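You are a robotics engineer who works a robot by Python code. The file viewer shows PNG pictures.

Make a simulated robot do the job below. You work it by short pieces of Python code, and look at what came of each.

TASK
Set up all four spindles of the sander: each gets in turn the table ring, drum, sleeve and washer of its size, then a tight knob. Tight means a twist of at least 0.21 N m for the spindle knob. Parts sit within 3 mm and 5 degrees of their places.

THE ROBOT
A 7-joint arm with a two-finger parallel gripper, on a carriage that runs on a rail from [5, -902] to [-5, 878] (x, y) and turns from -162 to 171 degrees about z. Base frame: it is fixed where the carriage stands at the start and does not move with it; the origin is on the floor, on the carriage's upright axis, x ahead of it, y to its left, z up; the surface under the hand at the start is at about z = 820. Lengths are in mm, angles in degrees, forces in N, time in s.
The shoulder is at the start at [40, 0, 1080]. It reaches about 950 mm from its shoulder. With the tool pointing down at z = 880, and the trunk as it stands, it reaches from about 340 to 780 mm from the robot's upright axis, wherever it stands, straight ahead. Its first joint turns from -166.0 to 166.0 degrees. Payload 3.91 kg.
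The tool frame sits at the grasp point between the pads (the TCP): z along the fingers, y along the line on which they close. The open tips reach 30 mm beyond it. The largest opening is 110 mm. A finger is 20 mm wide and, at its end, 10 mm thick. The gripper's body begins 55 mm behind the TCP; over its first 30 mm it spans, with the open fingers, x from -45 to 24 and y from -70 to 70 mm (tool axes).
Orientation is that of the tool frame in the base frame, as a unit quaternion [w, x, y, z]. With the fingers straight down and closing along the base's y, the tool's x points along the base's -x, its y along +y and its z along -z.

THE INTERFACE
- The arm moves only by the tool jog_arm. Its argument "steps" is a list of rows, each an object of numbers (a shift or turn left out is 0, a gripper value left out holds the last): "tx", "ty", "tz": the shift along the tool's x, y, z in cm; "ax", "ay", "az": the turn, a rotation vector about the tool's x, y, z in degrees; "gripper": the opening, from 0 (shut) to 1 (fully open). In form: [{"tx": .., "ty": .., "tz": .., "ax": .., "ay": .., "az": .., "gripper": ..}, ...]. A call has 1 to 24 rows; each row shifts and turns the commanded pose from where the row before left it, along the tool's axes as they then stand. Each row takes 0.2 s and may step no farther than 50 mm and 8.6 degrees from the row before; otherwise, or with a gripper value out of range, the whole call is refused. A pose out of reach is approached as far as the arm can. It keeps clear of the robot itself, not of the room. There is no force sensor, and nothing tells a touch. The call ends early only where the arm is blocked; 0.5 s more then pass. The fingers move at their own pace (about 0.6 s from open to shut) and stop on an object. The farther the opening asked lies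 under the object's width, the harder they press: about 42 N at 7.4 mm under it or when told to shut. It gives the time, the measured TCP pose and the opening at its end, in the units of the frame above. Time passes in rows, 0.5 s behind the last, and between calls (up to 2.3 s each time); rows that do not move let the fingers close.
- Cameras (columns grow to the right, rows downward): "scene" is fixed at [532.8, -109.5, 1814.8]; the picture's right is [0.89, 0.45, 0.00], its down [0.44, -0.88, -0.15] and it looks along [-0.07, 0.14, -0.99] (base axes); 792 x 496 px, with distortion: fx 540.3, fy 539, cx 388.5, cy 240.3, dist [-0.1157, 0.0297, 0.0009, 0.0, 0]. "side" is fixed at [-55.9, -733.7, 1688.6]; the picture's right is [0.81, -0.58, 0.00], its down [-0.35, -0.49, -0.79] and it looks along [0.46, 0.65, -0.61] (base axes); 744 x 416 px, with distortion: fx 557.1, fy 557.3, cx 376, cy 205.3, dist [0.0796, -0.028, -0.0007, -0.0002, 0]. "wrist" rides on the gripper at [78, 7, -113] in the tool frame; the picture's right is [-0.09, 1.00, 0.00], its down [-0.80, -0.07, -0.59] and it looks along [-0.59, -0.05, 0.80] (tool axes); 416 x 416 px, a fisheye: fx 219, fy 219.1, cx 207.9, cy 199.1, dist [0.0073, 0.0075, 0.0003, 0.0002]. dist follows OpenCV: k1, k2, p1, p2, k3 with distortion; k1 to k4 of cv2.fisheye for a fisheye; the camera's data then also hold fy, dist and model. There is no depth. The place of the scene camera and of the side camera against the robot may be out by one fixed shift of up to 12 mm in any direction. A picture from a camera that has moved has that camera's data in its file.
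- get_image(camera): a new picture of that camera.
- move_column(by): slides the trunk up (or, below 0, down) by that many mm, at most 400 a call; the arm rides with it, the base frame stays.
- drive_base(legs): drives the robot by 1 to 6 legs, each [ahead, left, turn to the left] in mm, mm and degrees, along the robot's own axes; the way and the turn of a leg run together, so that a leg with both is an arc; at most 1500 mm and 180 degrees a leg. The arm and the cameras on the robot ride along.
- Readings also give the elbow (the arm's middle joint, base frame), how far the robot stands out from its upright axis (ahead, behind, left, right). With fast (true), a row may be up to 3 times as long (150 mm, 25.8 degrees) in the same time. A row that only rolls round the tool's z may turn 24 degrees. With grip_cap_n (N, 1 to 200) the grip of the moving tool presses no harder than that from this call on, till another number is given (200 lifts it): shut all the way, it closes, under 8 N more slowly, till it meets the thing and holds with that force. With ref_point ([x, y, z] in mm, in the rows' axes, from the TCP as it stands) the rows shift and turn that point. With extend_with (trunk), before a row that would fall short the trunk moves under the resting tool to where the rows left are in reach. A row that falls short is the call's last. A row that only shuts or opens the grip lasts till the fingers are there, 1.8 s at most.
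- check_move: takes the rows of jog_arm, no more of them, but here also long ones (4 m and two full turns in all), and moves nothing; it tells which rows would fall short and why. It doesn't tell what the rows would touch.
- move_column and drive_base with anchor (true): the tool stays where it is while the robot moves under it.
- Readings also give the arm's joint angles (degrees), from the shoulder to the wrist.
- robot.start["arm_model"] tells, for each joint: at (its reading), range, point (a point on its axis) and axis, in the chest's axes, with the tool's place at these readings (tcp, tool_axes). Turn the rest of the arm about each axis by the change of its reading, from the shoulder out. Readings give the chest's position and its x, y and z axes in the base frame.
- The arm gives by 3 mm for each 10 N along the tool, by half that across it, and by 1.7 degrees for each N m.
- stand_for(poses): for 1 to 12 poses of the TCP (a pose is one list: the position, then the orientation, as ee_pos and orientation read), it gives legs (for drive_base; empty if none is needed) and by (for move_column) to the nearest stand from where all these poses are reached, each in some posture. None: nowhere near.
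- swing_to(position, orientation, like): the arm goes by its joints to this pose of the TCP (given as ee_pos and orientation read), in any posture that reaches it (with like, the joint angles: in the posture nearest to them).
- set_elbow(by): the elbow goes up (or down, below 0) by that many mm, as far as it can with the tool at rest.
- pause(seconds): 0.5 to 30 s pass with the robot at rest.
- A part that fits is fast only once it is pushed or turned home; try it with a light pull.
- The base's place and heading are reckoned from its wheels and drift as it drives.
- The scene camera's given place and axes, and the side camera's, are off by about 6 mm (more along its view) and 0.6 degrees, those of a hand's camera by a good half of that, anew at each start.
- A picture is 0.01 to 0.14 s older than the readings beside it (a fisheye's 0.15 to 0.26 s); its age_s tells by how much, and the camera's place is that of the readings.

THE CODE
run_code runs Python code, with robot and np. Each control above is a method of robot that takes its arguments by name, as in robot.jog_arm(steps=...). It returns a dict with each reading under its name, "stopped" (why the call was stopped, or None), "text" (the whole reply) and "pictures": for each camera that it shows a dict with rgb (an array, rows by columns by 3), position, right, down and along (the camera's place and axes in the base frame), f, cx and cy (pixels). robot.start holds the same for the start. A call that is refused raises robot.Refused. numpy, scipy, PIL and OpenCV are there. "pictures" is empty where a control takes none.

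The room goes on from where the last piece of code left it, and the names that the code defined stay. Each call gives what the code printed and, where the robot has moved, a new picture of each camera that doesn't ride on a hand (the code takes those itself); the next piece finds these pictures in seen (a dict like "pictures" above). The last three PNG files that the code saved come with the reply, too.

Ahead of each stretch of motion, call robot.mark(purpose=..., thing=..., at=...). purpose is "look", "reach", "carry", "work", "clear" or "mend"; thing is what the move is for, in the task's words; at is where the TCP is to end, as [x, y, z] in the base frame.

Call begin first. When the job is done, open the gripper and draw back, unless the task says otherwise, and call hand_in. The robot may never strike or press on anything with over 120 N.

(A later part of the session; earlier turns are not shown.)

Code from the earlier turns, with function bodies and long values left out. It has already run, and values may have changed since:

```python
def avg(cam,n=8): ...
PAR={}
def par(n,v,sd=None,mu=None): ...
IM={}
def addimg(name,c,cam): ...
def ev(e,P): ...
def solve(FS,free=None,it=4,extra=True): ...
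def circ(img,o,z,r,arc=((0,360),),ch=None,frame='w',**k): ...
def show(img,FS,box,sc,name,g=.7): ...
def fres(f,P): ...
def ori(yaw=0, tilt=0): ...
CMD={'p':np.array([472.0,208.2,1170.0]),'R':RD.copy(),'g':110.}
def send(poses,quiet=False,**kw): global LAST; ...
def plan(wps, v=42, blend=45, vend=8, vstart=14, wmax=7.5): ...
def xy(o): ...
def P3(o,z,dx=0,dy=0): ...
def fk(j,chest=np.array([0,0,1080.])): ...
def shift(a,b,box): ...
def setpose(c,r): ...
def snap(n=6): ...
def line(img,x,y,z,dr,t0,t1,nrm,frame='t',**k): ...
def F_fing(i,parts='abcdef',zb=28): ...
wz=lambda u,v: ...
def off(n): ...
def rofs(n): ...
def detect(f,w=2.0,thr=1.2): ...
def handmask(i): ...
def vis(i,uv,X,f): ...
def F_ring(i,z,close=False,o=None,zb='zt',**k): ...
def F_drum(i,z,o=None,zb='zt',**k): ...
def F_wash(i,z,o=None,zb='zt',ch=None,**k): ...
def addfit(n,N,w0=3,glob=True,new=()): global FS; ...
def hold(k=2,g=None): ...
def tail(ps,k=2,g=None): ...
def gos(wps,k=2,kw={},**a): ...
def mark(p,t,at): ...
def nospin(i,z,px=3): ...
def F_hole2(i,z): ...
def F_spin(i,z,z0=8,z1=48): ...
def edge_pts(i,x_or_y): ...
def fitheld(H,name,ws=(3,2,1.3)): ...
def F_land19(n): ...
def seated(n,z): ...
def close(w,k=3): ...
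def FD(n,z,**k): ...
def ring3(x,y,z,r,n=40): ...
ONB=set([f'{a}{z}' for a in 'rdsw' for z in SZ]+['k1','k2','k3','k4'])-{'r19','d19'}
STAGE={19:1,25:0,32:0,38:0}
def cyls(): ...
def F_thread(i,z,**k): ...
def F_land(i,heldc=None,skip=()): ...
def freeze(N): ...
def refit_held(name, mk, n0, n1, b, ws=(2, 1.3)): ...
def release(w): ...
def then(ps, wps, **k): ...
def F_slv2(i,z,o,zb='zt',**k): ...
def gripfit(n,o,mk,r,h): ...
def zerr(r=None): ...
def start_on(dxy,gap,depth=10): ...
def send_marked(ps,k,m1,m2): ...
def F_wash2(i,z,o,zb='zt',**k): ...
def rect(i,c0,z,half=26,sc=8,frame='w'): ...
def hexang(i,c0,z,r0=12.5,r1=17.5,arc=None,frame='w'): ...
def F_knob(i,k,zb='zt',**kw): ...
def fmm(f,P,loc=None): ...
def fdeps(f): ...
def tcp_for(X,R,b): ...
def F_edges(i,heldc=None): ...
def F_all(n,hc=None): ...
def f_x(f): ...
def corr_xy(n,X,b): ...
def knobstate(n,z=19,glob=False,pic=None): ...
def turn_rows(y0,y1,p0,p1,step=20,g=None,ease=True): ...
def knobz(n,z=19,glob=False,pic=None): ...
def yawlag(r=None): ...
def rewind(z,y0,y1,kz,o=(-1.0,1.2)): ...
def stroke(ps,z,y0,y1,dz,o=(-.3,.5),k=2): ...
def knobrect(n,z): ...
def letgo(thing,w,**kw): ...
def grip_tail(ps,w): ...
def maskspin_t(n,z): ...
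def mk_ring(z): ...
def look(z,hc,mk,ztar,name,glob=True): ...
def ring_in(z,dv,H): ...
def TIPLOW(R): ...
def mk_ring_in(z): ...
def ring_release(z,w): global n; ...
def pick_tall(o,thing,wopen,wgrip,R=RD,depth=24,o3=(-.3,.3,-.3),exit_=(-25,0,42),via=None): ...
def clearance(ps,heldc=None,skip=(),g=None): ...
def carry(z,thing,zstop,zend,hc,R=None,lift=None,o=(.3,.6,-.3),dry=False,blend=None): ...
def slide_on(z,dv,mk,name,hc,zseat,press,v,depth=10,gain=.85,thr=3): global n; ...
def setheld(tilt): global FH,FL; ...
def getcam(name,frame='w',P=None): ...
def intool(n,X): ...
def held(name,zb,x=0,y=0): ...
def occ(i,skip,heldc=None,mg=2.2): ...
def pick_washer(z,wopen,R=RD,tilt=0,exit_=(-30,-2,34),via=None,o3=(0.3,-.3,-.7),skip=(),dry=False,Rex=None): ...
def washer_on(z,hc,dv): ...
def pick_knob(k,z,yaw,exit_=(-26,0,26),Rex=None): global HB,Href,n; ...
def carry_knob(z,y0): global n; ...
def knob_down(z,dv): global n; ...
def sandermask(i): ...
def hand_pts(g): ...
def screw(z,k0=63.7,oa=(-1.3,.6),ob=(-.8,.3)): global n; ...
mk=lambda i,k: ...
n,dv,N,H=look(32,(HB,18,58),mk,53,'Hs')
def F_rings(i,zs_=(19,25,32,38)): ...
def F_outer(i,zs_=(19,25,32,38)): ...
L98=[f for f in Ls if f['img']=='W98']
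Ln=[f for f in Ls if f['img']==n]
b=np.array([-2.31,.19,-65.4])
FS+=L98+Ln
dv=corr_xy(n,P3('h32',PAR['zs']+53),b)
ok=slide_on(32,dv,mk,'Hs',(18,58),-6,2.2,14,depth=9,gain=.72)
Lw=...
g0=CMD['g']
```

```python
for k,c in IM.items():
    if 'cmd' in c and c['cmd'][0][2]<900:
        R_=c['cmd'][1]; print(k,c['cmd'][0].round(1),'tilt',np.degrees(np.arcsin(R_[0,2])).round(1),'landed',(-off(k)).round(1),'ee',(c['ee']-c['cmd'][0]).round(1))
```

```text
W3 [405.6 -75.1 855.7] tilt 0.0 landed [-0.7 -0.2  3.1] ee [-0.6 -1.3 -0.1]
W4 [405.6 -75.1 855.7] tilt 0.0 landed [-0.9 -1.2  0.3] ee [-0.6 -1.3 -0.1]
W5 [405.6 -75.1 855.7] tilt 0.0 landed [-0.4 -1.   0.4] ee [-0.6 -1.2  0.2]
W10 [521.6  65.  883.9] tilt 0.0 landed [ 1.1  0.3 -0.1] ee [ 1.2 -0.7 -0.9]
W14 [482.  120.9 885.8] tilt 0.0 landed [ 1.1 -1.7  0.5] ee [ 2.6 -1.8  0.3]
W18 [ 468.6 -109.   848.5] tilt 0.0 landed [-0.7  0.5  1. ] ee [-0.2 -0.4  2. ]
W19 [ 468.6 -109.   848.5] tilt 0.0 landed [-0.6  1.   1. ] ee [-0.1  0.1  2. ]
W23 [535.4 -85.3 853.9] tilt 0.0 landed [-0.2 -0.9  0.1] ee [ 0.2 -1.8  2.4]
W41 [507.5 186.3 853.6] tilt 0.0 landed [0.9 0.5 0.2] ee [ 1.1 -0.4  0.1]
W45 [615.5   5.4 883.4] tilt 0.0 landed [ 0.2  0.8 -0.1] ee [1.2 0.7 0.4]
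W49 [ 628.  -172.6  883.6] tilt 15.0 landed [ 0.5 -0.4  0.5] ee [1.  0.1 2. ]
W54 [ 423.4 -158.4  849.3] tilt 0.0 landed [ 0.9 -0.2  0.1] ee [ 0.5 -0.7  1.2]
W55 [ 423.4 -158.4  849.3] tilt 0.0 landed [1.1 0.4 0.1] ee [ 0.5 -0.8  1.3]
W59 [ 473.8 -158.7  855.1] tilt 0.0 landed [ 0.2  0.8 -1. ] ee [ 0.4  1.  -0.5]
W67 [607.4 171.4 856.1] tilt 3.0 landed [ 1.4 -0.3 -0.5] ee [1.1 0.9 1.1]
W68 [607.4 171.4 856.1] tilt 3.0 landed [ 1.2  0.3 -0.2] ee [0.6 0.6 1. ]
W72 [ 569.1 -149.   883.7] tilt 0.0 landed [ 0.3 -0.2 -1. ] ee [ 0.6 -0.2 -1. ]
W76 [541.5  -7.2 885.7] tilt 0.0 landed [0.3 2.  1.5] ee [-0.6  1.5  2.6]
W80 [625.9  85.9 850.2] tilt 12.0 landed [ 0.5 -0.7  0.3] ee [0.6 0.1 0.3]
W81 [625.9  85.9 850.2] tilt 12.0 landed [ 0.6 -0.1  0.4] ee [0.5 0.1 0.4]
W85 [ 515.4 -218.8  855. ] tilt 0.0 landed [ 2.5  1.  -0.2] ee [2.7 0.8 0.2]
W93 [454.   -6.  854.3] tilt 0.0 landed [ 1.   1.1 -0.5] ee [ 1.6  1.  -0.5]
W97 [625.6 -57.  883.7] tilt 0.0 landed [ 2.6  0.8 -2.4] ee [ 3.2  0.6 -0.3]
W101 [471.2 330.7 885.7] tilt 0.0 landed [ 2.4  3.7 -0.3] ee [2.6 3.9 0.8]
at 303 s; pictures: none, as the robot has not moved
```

```python
STAGE[32]=3
PAR['w32.x']=602.5
letgo('32 mm sleeve',52)
tilt=7; Rw=ori(0,tilt); setheld(tilt)
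kw=dict(R=Rw,tilt=tilt,exit_=(-42,0,22),skip=['sp32','st32'],o3=(-1.,-.9,-.7),via=[(np.r_[xy('w32')+[-9,-5],958],Rw,44)])
pick_washer(32,44,dry=True,**kw)
b=pick_washer(32,44,**kw)
```

```text
14 {'hand-sander': 10.6}
14 {'hand-sander': 10.6}
t 306.7 cmd [597.84 161.75 850.35] err [3.06 1.25 0.85] [ 0.02  0.23 -0.34] w 44.1 j [12.0, 56.6, 42.9, 93.5, -55.4, 45.9, 56.0] 
W105 ee/fk/cam - cmd [3.06 1.25 0.85] [ 3.75  1.59 -0.34] [1.97 2.88 1.34] rot [ 0.    0.26 -0.36]
washer in hand [  2.13  -0.85 -30.63] off [-3.26 -1.58 -0.36] [ 0.    0.26 -0.36]
at 307 s; pictures: scene, side, b.png
```

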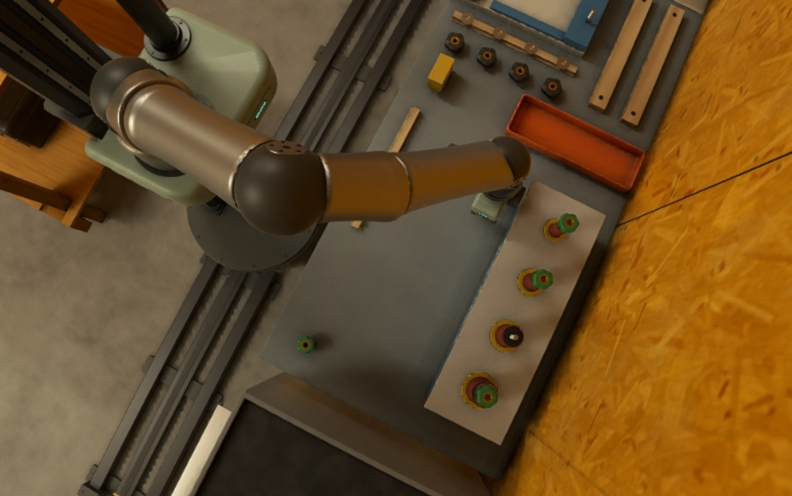

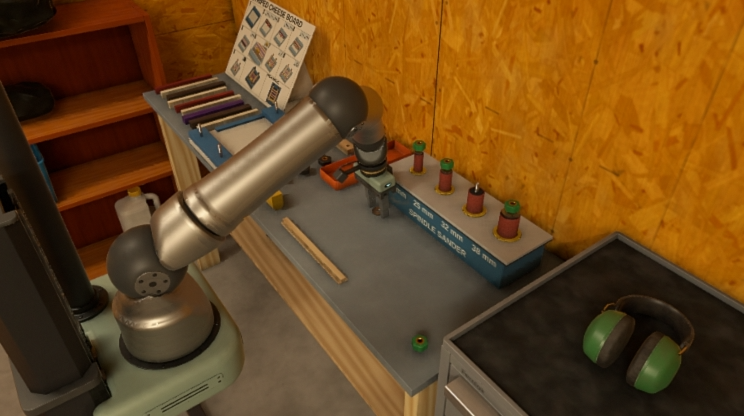

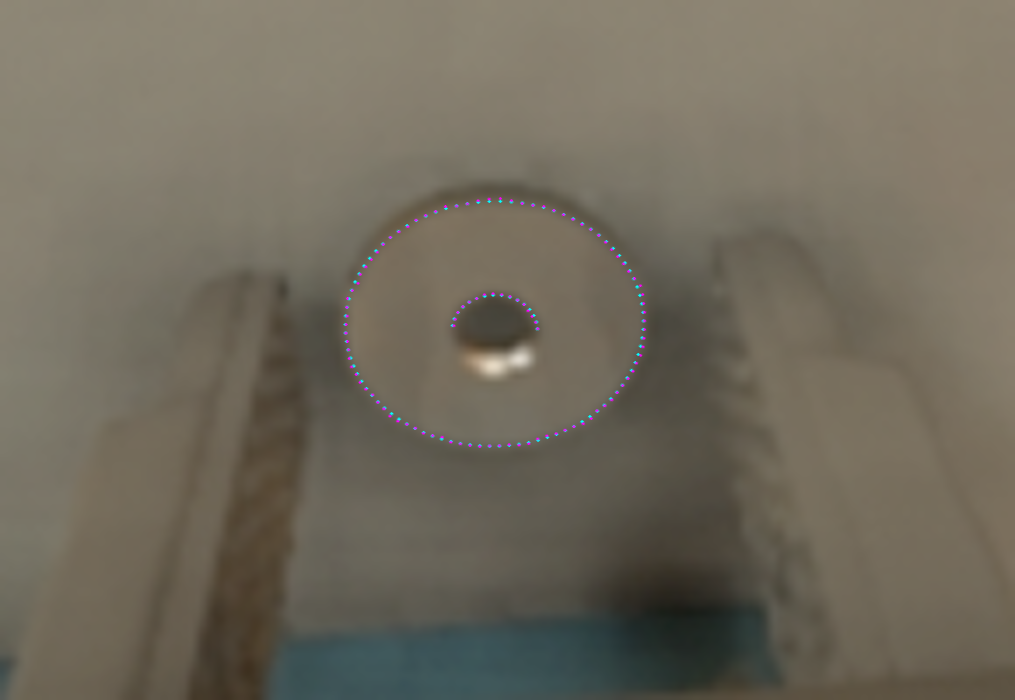

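```python
send(hold(1,27.5)+hold(1))
n=snap(); ONB.discard('w32'); PAR['w32.y']+=.6
HB,N,G,sd=gripfit(n,'w32',lambda i,g:F_wash2(i,32,g),16,3); Href=n
show(n,G,(140,120,285,220),7,'b.png')
lift=[(CMD['p']+[-6,-6,40],),(CMD['p']+[-4,-40,175],)]
carry(32,'32 mm washer',81,54,(16,3),lift=lift,blend=[25,90,22],o=(-.6,0,-.3),dry=True)
carry(32,'32 mm washer',81,54,(16,3),lift=[(CMD['p']+[-8,-25,170],)],o=(-.6,0,-.3),dry=True)
```

```text
t 307.5 cmd [597.84 161.75 850.35] err [2.96 1.65 0.85] [ 0.02  0.23 -0.34] w 30.6 j [11.9, 56.6, 42.9, 93.5, -55.4, 45.9, 56.1] 
W106 ee/fk/cam - cmd [2.96 1.65 0.85] [ 3.46  2.57 -0.34] [1.8  3.19 1.26] rot [ 0.01  0.25 -0.35]
bottom in hand [  2.27   0.16 -30.72] off [-3.08 -2.14 -0.46] [-0.    0.26 -0.35] [np.float64(-0.0), np.float64(-0.04)]
15 clearance {'hand-sp32': 12.7, 'part-sp32': 12.0}
15 clearance {'hand-sp32': 12.7, 'hand-sander': 14.0, 'part-sp32': 12.0}
at 308 s; pictures: scene, side, b.png
```

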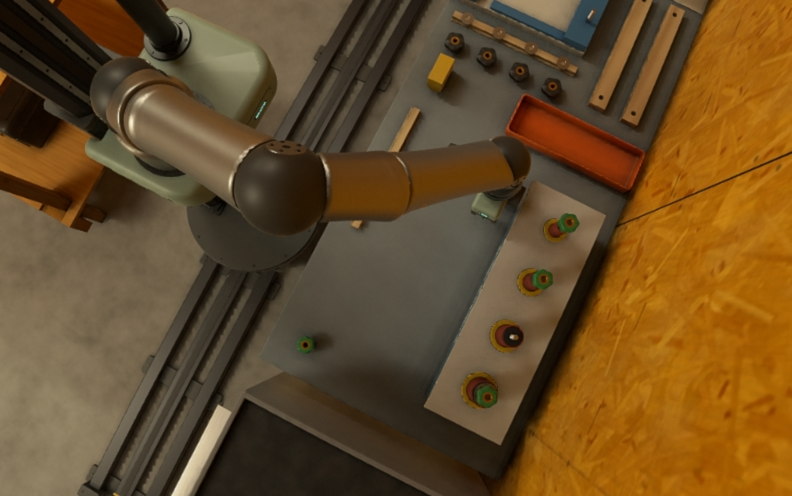

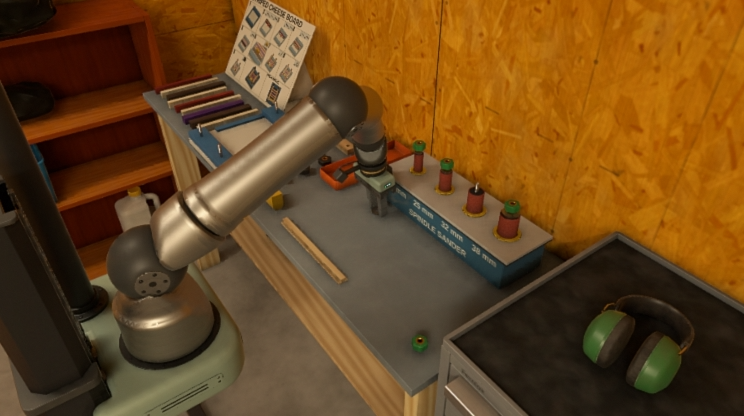

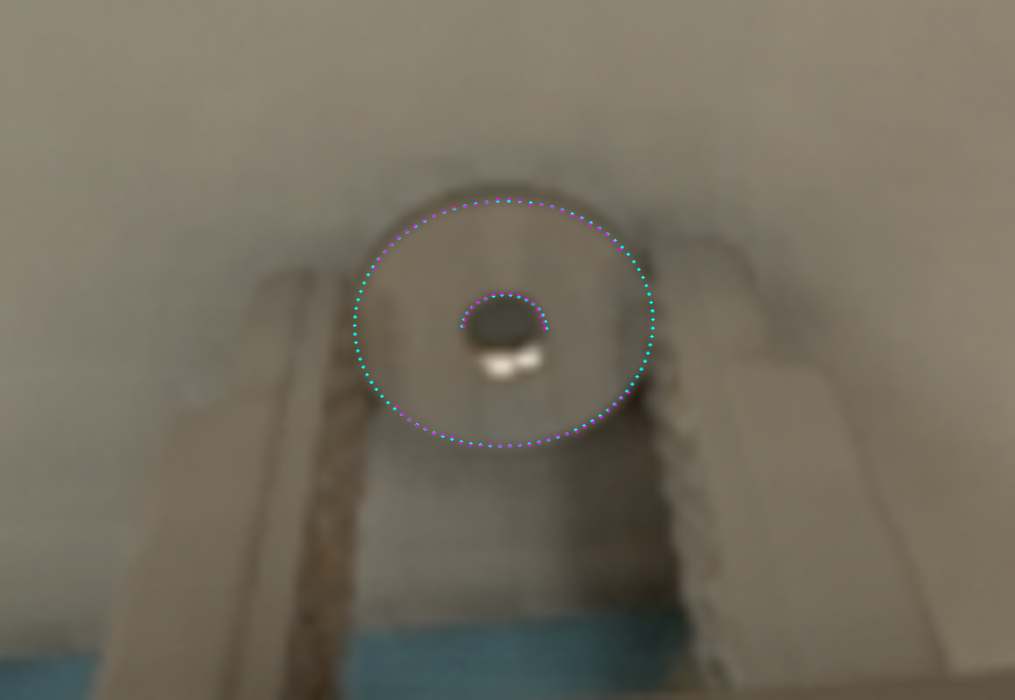

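```python
carry(32,'32 mm washer',81,54,(16,3),lift=[(CMD['p']+[-8,-25,170],)],o=(-.6,0,-.3))
_F_all=F_all
def F_all(n,hc=None): return _F_all(n,hc)+F_outer(n)
mk=lambda i,k:F_wash2(i,32,**k)
n,dv,N,H=look(32,(HB,16,3),mk,77,'Hw')
show(n,N+H,(20,0,400,300),3,'a.png'); show(n,N+H,(140,80,285,220),7,'b.png')
```

```text
15 clearance {'hand-sp32': 12.7, 'hand-sander': 14.0, 'part-sp32': 12.0}
t 310.7 cmd [ 712.25  -53.02 1020.16] err [ 2.05  1.02 -0.96] [-0.1   0.12 -0.24] w 30.7 j [29.1, 55.7, 51.4, 64.3, -43.6, 70.6, 18.0] 
W107 ee/fk/cam - cmd [ 2.05  1.02 -0.96] [ 1.97  0.92 -1.13] [-0.97  0.38  0.26] rot [-0.01  0.11 -0.27]
Hw.a=0.31(0.78), Hw.b=-0.53(0.68), Hw.x=2.32(0.23), Hw.y=0.18(0.11), Hw.z=-30.77(0.30)
Hw.a=-0.40(0.83), Hw.b=-1.08(0.75), Hw.x=2.11(0.23), Hw.y=0.20(0.16), Hw.z=-30.73(0.30)
HB [  2.27   0.16 -30.72] now [  2.06   0.18 -30.72] needed move [-0.83 -0.49 -2.6 ] off [-1.7  -0.45  1.1 ] [ 0.06  0.12 -0.23]
at 311 s; pictures: scene, side, a.png, b.png
```

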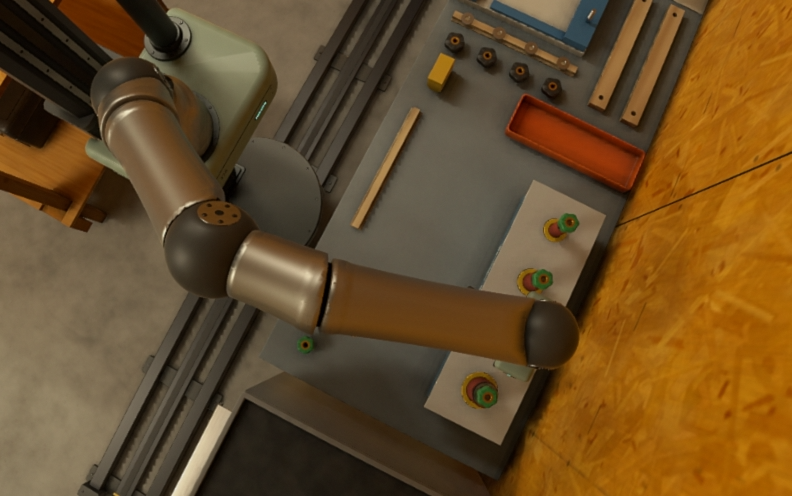

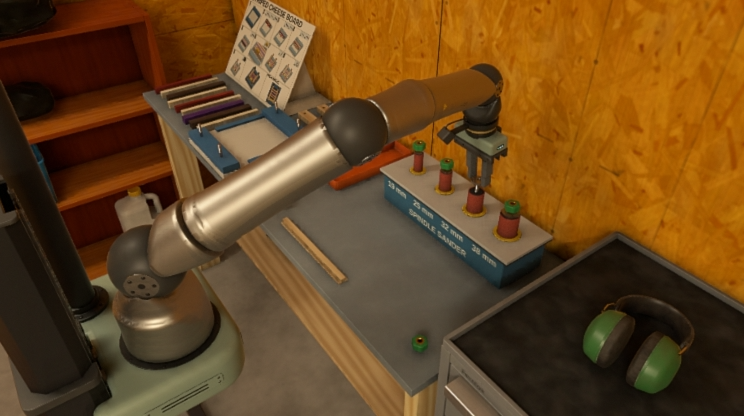

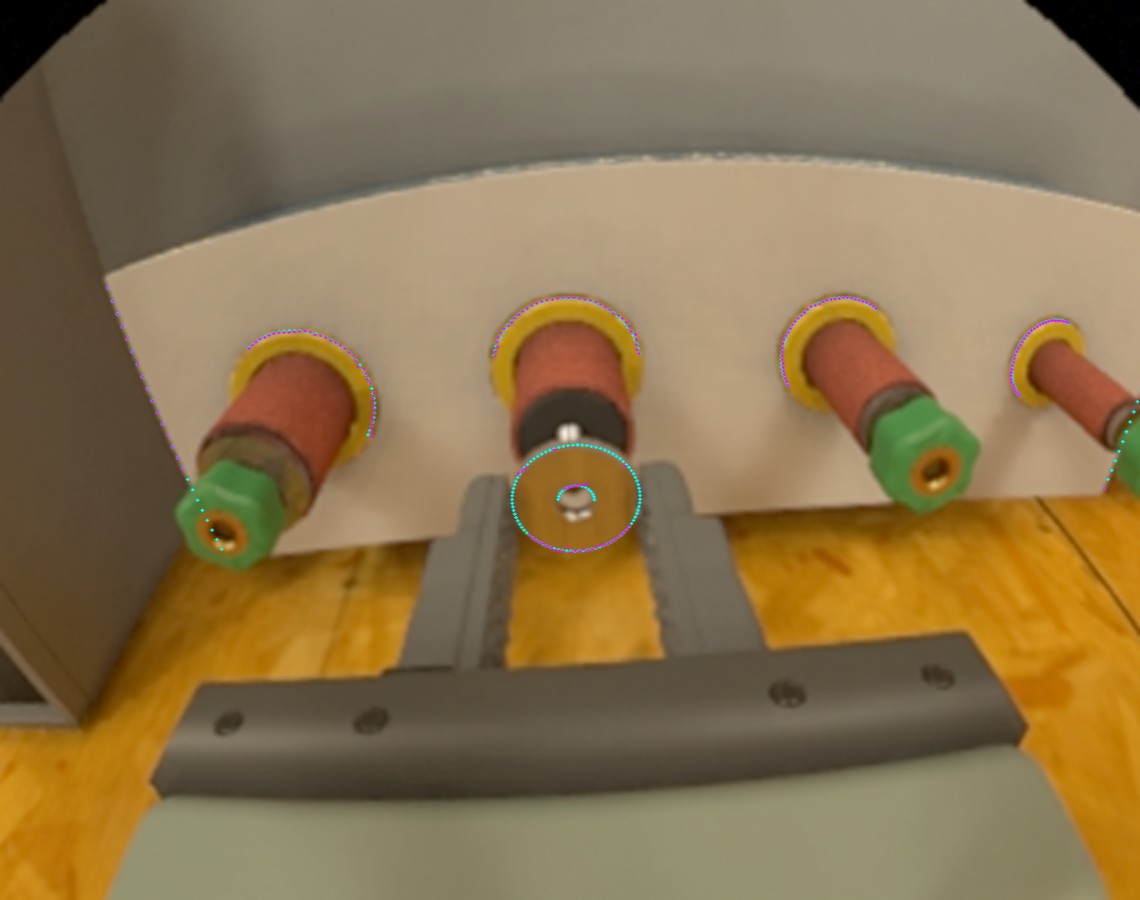

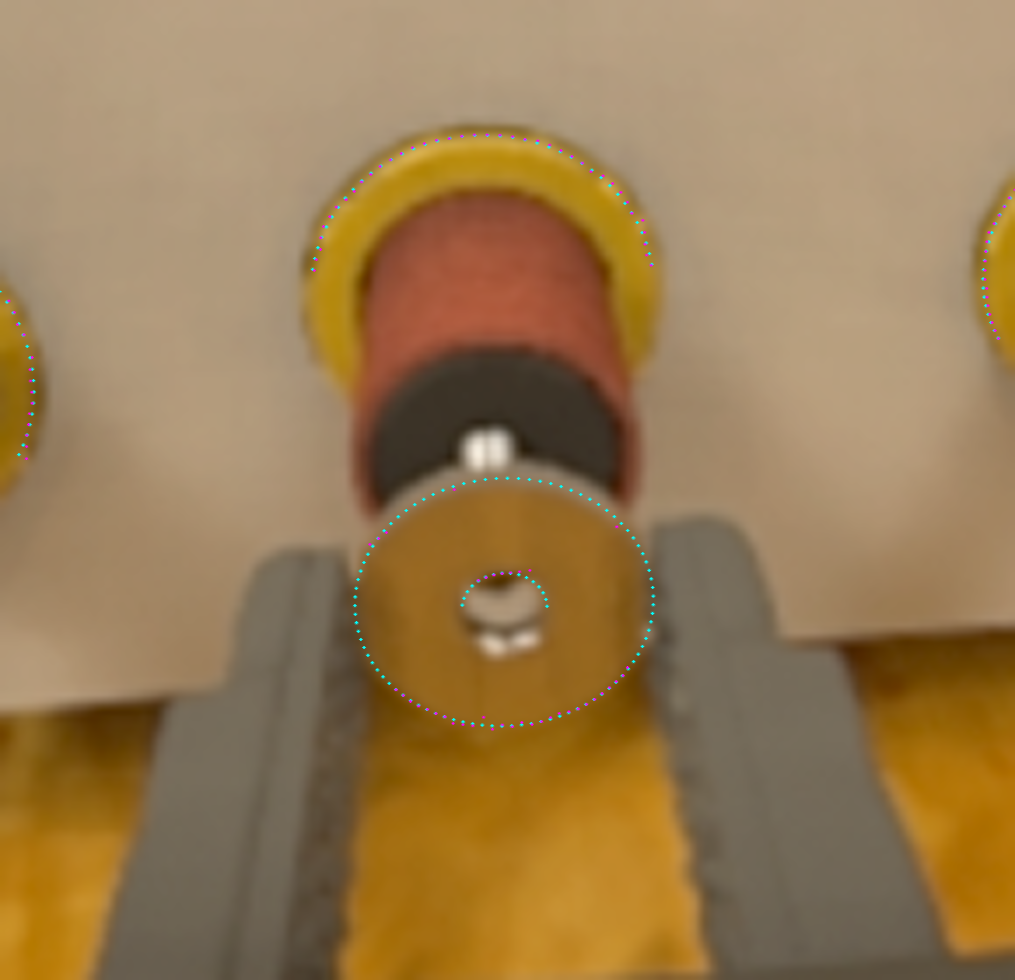

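```python
par('tmpz',PAR['zs']+77);par('tmpz2',PAR['zs']+54)
L=[dict(circ(n,'h32','tmpz','rsp'),uv=np.zeros((0,2))),dict(circ(n,'h32','tmpz2','rsp'),uv=np.zeros((0,2))),dict(circ(n,'h32','tmpz2','so32'),uv=np.zeros((0,2)))]
show(n,L,(180,120,245,190),14,'b.png'); print(PAR['rsp'])
```

```text
3.723750330740198
at 311 s; pictures: b.png
```

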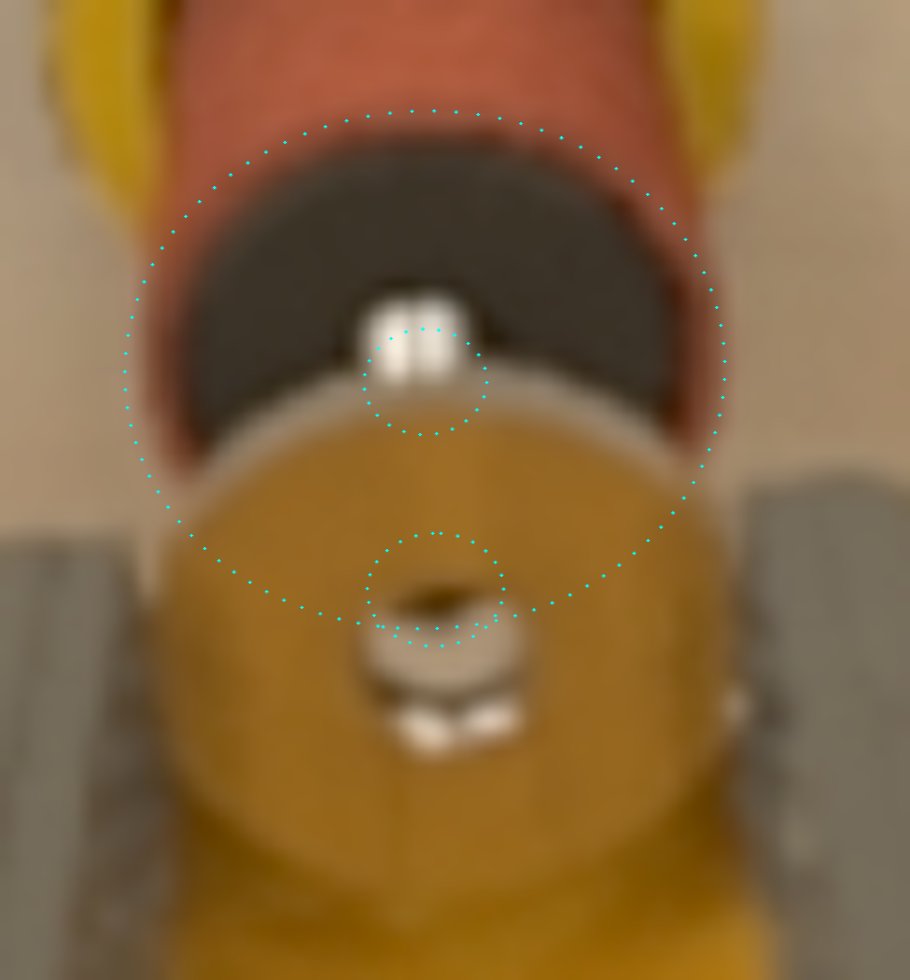

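```python
ok=washer_on(32,(16,3),dv*[.95,.95,1]); print(ok)
```

```text
t 311.7 cmd [ 711.58  -53.41 1009.56] err [ 1.42  1.71 -0.46] [ 0.02  0.   -0.34] w 30.6 j [29.1, 56.1, 50.8, 65.3, -43.9, 69.3, 18.5] 
W108 ee/fk/cam - cmd [ 1.42  1.71 -0.46] [ 1.98  1.41 -1.66] [0.62 1.34 0.28] rot [-0.03  0.07 -0.33]
Hw.a=0.05(0.85), Hw.b=0.07(0.92), Hw.x=2.34(0.26), Hw.y=0.03(0.19), Hw.z=-30.74(0.30)
Hw.a=0.08(0.95), Hw.b=-1.74(2.29), Hw.x=2.05(0.43), Hw.y=-0.02(0.22), Hw.z=-30.69(0.30)
z error -1.0569168818444723
t 312.8 cmd [711.58 -53.41 993.16] err [1.32 0.51 0.84] [-0.1   0.   -0.24] w 30.6 j [29.6, 57.3, 51.5, 66.2, -45.4, 68.2, 19.3] 
W109 ee/fk/cam - cmd [1.32 0.51 0.84] [2.09 1.59 0.38] [ 0.48  1.22 -0.98] rot [-0.01  0.07 -0.22]
seat minus part bottom [-0.47 -0.72  0.55] off [-1.77 -1.15  0.25]
True
at 313 s; pictures: scene, side, a.png
```

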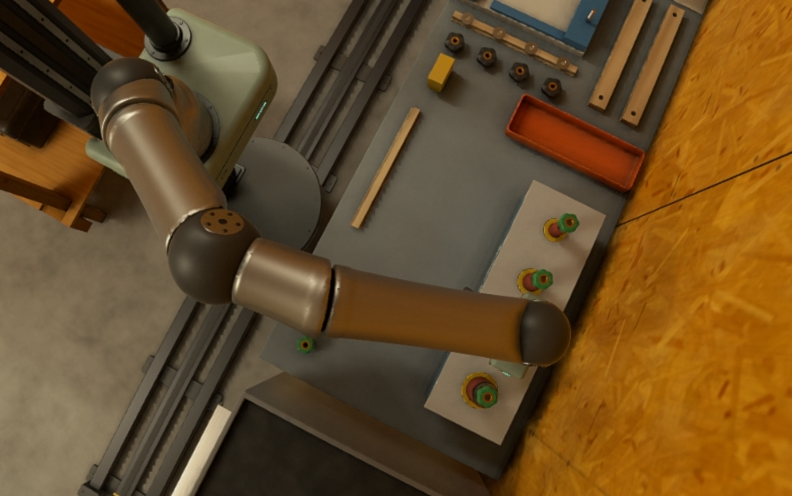

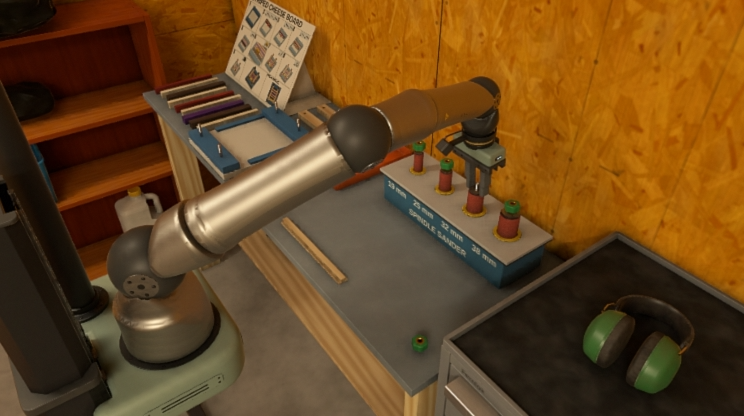

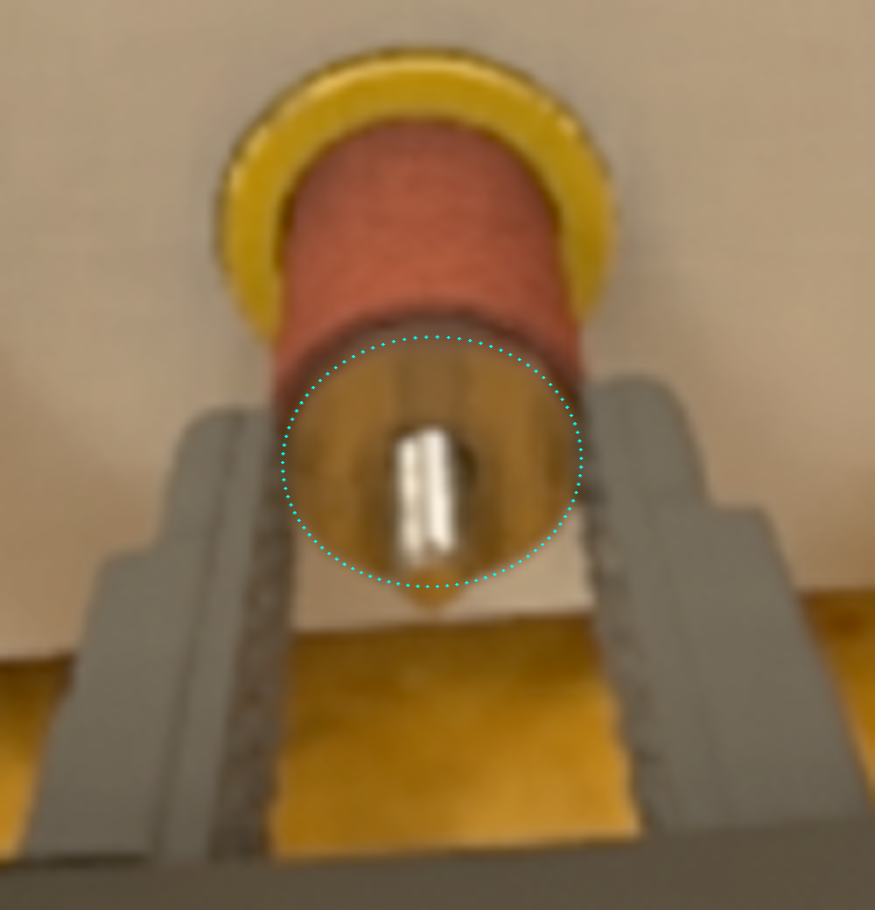

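```python
print(xy('k3'),{k:round(float(v),2) for k,v in PAR.items() if 'k3' in k})
```

```text
[ 417.17 -226.59] {'k3.x': 417.17, 'k3.y': -226.59}
at 313 s; pictures: none, as the robot has not moved
```

```python
STAGE[32]=4; letgo('32 mm washer',44); setheld(0)
pick_knob('k3',32,2,exit_=(-32,0,24))
print(hexang(n,xy('gk3'),PAR['zt']+18.5)[0])
```

```text
{}
t 317.7 cmd [ 417.17 -226.89  855.17] err [ 2.03  2.19 -0.37] [ 0.11  0.   -0.28] w 30.3 j [68.0, 45.9, 45.9, 119.0, -54.4, 39.2, 13.3] 
W110 ee/fk/cam - cmd [ 2.03  2.19 -0.37] [ 1.36  1.67 -0.2 ] [-0.33  2.46  0.28] rot [ 0.14  0.06 -0.26]
bottom in hand [ -1.45  -0.05 -34.9 ] off [-1.49 -1.86  0.19] [ 0.14  0.06 -0.26] [np.float64(-0.01)]
2.212928978580217
at 318 s; pictures: scene, side, b.png
```

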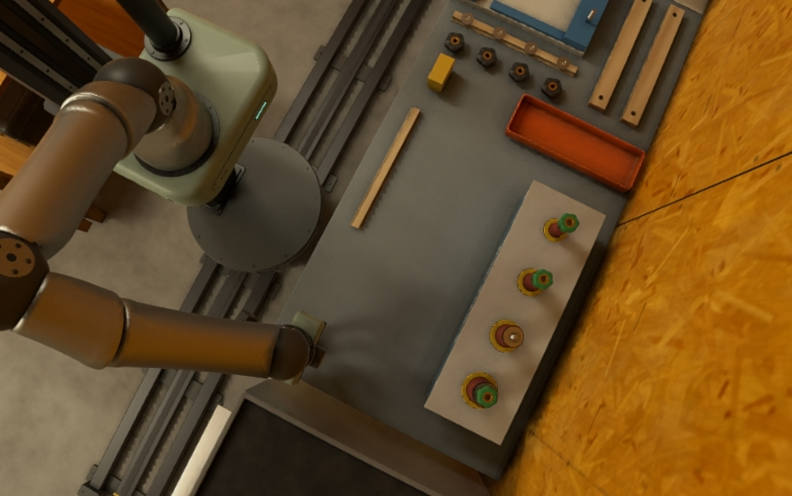

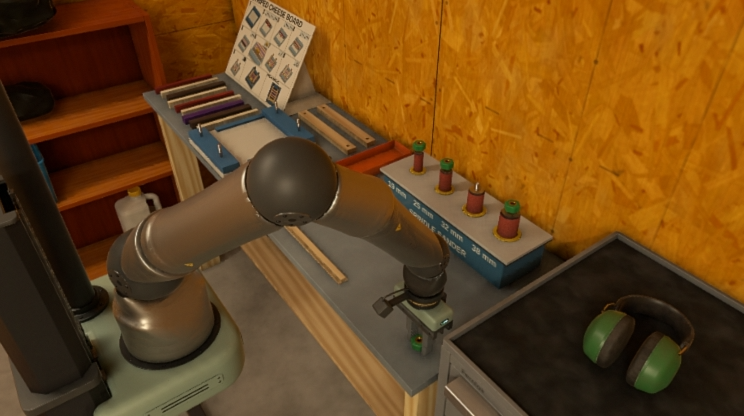

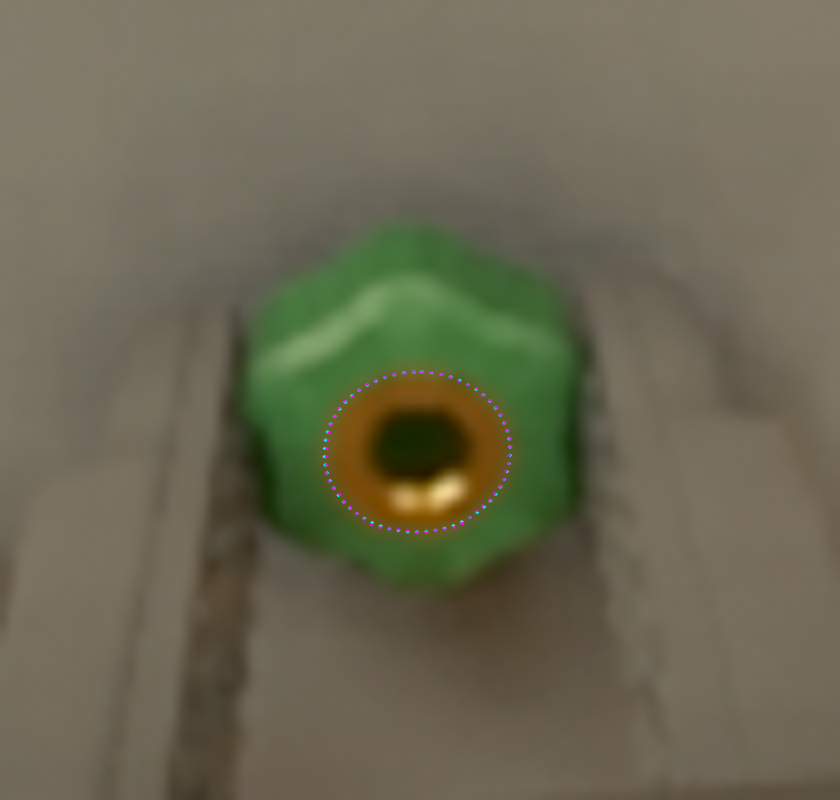

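```python
z=32;y0=2
R=ori(150); t=tcp_for(P3(f'h{z}',PAR['zs']+77+4),R,HB)+[-.6,1.0,-.3]
u=(t-CMD['p'])[:2]; u=u/np.linalg.norm(u)
ps=tail(plan([(CMD['p']+np.r_[u*8,155],ori(y0+(150-y0)*.22)),(t+[0,0,26],ori(143)),(t,R)],blend=[100,22],vend=5,wmax=8.3),2)
print(len(ps),clearance(ps,(HB,16.5,22)))
print([j['range'] for j in robot.start['arm_model']['joints']] if 'joints' in robot.start['arm_model'] else robot.start['arm_model'])
```

```text
22 {'part-sp32': 11.9}
{'at': [0.23, 15.04, 31.64, 93.36, -8.14, 73.89, 32.83], 'range': [[-164.0, 164.0], [-84.0, 118.0], [-147.0, 147.0], [2.0, 147.0], [-164.0, 164.0], [-115.0, 115.0], [-172.0, 172.0]], 'point': [[40.0, 0.0, -160.0], [40.0, 0.0, 0.0], [69.6, -0.1, 110.1], [169.8, 19.3, 358.6], [274.4, 80.4, 362.7], [472.2, 207.8, 294.8], [472.2, 207.8, 224.8]], 'axis': [[0.0, 0.0, -1.0], [0.0041, 1.0, 0.0], [0.2595, -0.0011, 0.9657], [-0.5031, 0.8534, 0.1361], [0.8077, 0.5204, -0.2771], [-0.5416, 0.8406, 0.0001], [0.0003, 0.0003, -1.0]], 'slides': [False, False, False, False, False, False, False], 'tcp': [472.2, 207.8, 89.8], 'tool_axes': [[-1.0, 0.0006, -0.0003], [0.0006, 1.0, 0.0003], [0.0003, 0.0003, -1.0]]}
at 318 s; pictures: none, as the robot has not moved
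```

```python
dv=carry_knob(32,2)
show(n,F_all(n,(HB,16,21)) if False else [f for f in FS if f['img']==n],(20,0,400,300),3,'b.png')
```

```text
22 {'part-sp32': 11.9}
t 322.2 cmd [ 713.24  -51.18 1024.35] err [ 0.86 -1.02  0.25] [ 0.09  0.33 -0.38] w 29.9 j [30.3, 68.4, 74.2, 54.1, -63.3, 90.8, -128.7] 
W111 ee/fk/cam - cmd [ 0.86 -1.02  0.25] [ 0.86 -0.49  1.27] [ 1.03 -0.81  1.82] rot [ 0.09  0.22 -0.35]
Hk.a=-0.08(0.82), Hk.b=-0.20(1.45), Hk.x=-1.39(0.61), Hk.y=-0.03(0.31), Hk.z=-34.91(0.29)
Hk.a=-0.08(0.83), Hk.b=-2.78(1.55), Hk.x=-0.33(0.65), Hk.y=-0.04(0.32), Hk.z=-34.81(0.30)
HB [ -1.45  -0.05 -34.9 ] now [ -0.39  -0.06 -34.9 ] needed move [ 0.74 -0.82 -4.48] off [-1.02  0.67 -0.77] [-0.1   0.3  -0.42]
[-0.17 -0.28 -4.48]
at 322 s; pictures: scene, side, a.png, b.png
```

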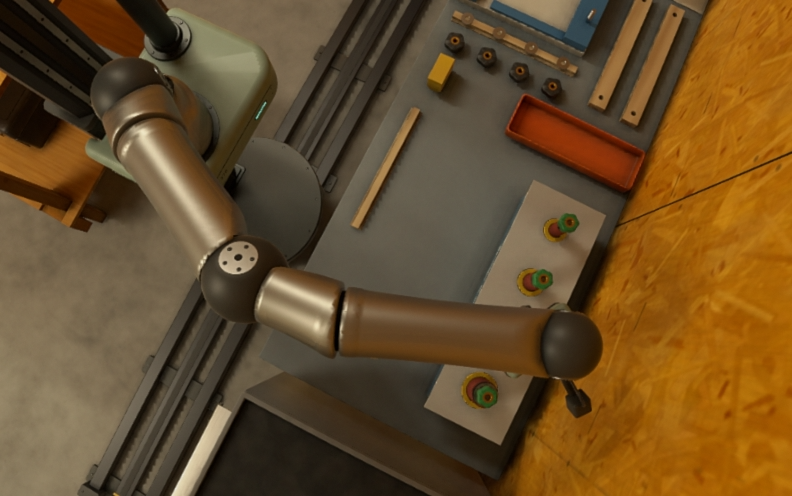

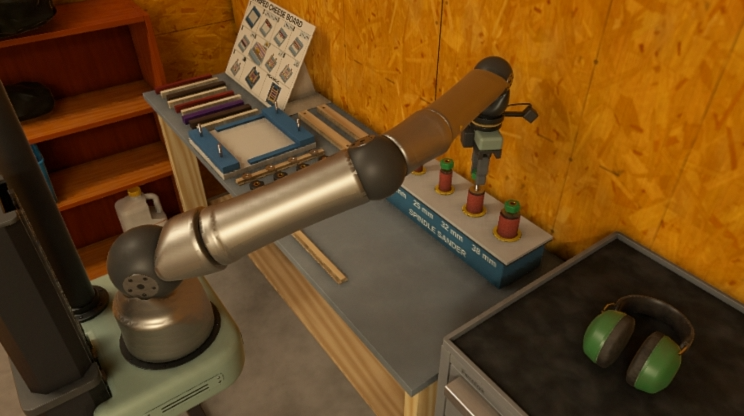

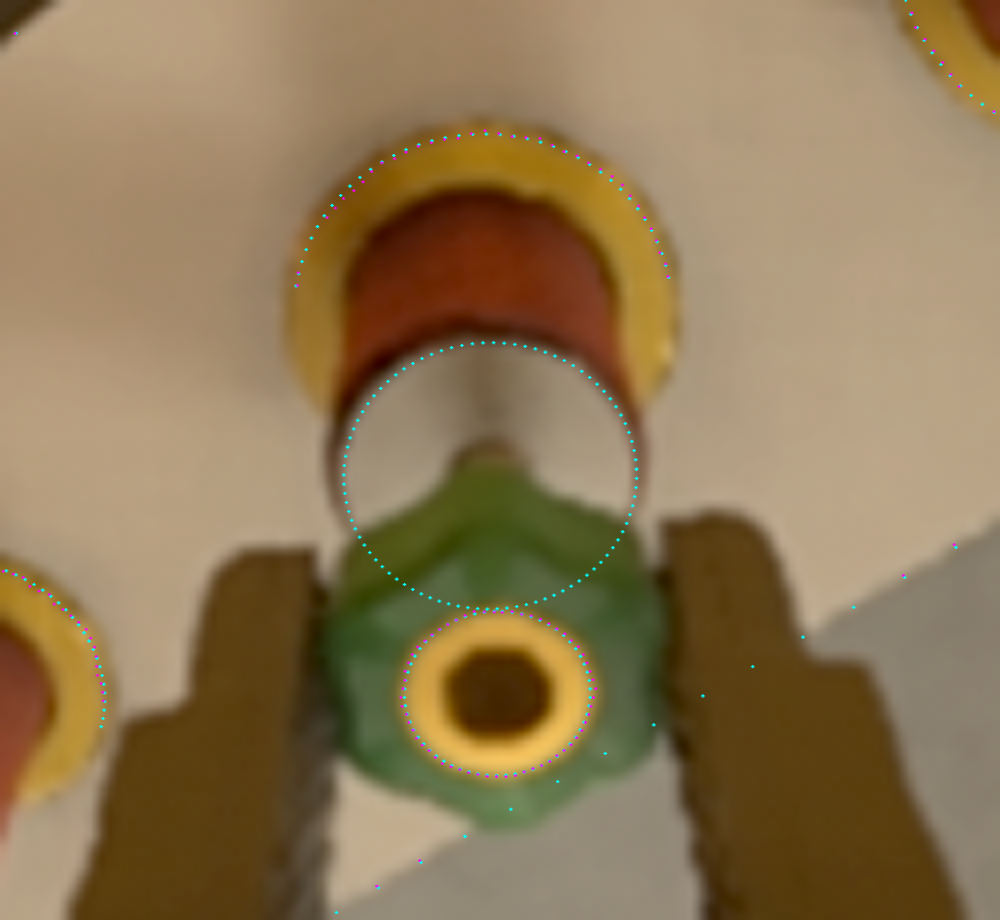

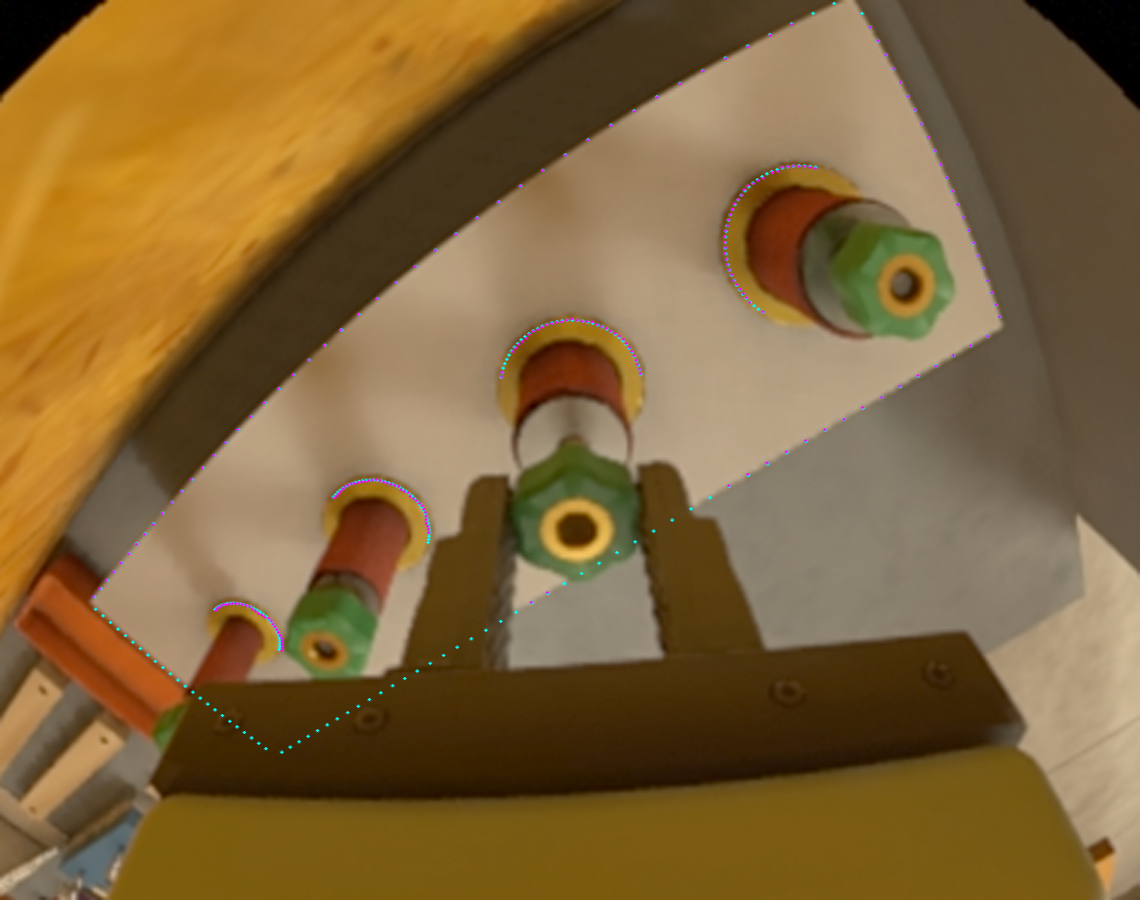

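```python
kz=knob_down(32,dv); print(kz)
```

```text
t 323.5 cmd [ 713.12  -51.37 1004.87] err [ 0.88 -1.13  1.83] [-0.13  0.39 -0.49] w 30.4 j [30.5, 69.4, 73.1, 55.3, -63.6, 89.1, -128.1] 
W112 ee/fk/cam - cmd [ 0.88 -1.13  1.83] [ 1.47 -0.66  1.53] [-0.86 -0.71  2.87] rot [-0.18  0.34 -0.48]
W112: tool z-zs 97.91  knob bottom-zs 63.50  axis in hand [-1.43 -0.23] off [-0.88  0.92 -1.78] rot [-0.15  0.44 -0.51] w 30.4 hex 29.3
63.50264490214488
at 324 s; pictures: scene, side, a.png
```

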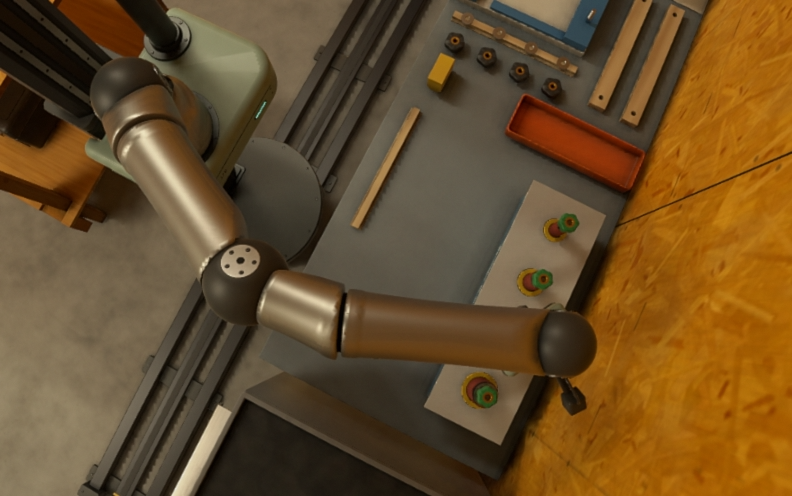

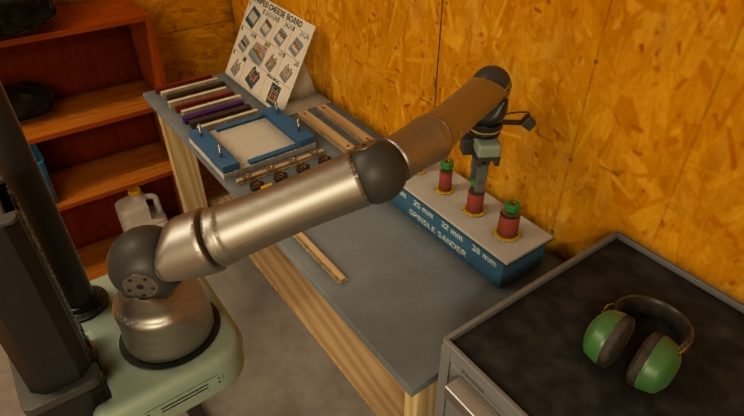

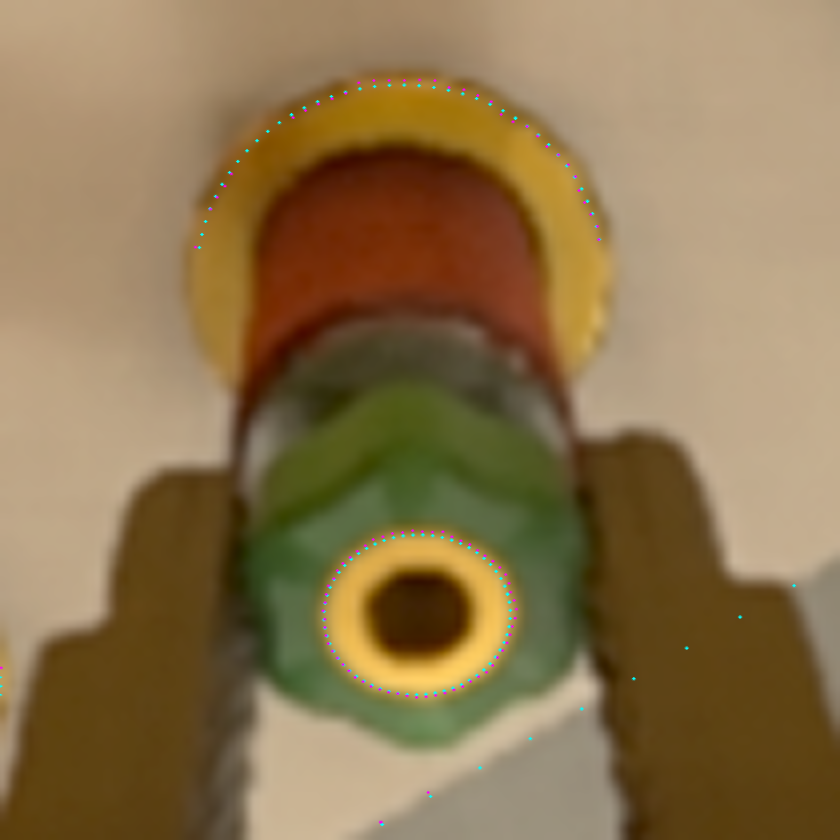

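```python
screw(32)
```

```text
W113 ee/fk/cam - cmd [ 0.35 -0.66  1.63] [1.55 0.47 1.43] [ 0.85 -0.27  2.26] rot [-0.16  0.37 -0.29]
W113: tool z-zs 97.59  knob bottom-zs 62.19  axis in hand [-1.   -0.27] off [-1.42  0.27 -1.75] rot [ 0.01  0.35 -0.02] w 30.4 hex 28.4
stroke 1 lag (np.float64(-0.34), np.float64(-0.3))
W114 ee/fk/cam - cmd [ 1.21 -0.82  1.5 ] [ 1.6   0.37 -0.26] [2.24 0.57 1.59] rot [-0.11 -0.03 -0.38]
W114: tool z-zs 96.21  knob bottom-zs 60.86  axis in hand [ 0.9  -0.39] off [-1.76  0.15 -0.25] rot [-0.1  -0.04  0.1 ] w 30.4 hex 28.8
stroke 2 lag (np.float64(-0.45), np.float64(-0.33)) [19.0, 55.7, 33.2, 55.4, -28.0, 75.6, 159.1] [359.6, -87.5, 1270.0]
W115 ee/fk/cam - cmd [ 1.71  0.08 -0.06] [ 1.56  0.57 -1.08] [1.95 0.32 0.6 ] rot [-0.05 -0.19 -0.58]
W115: tool z-zs 93.17  knob bottom-zs 59.15  axis in hand [ 0.71 -0.21] off [-1.48  0.13  1.75] rot [ 0.01 -0.15 -0.5 ] w 30.0 hex 26.7
stroke 3 lag (np.float64(-0.57), np.float64(-0.62)) [19.1, 55.7, 33.2, 55.7, -27.9, 75.2, 159.4] [358.9, -90.1, 1269.1]
W116 ee/fk/cam - cmd [ 1.41 -0.72  0.08] [ 0.88 -0.24 -2.21] [0.88 0.27 0.36] rot [-0.11  0.17 -0.27]
W116: tool z-zs 93.71  knob bottom-zs 59.39  axis in hand [ 0.08 -0.2 ] off [-1.04  0.42  0.17] rot [-0.04  0.23  0.5 ] w 30.0 hex 28.5
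stroke 4 lag (np.float64(-0.34), np.float64(-0.29)) [19.3, 56.1, 33.8, 55.5, -28.6, 75.7, 159.3] [361.0, -87.2, 1267.4]
W117 ee/fk/cam - cmd [ 2.91  1.58 -0.78] [ 2.41  0.29 -0.5 ] [2.9  0.97 0.03] rot [-0.24 -0.08 -0.16]
W117: tool z-zs 92.53  knob bottom-zs 58.57  axis in hand [ 2.17 -0.16] off [-2.75 -0.69  0.31] rot [-0.13 -0.03  0.28] w 30.0 hex -1.8
stroke 5 lag (np.float64(-0.09), np.float64(-0.21)) [18.7, 55.9, 32.6, 55.4, -27.8, 75.2, 158.9] [360.7, -88.0, 1263.5]
at 359 s; pictures: scene, side, b.png
```

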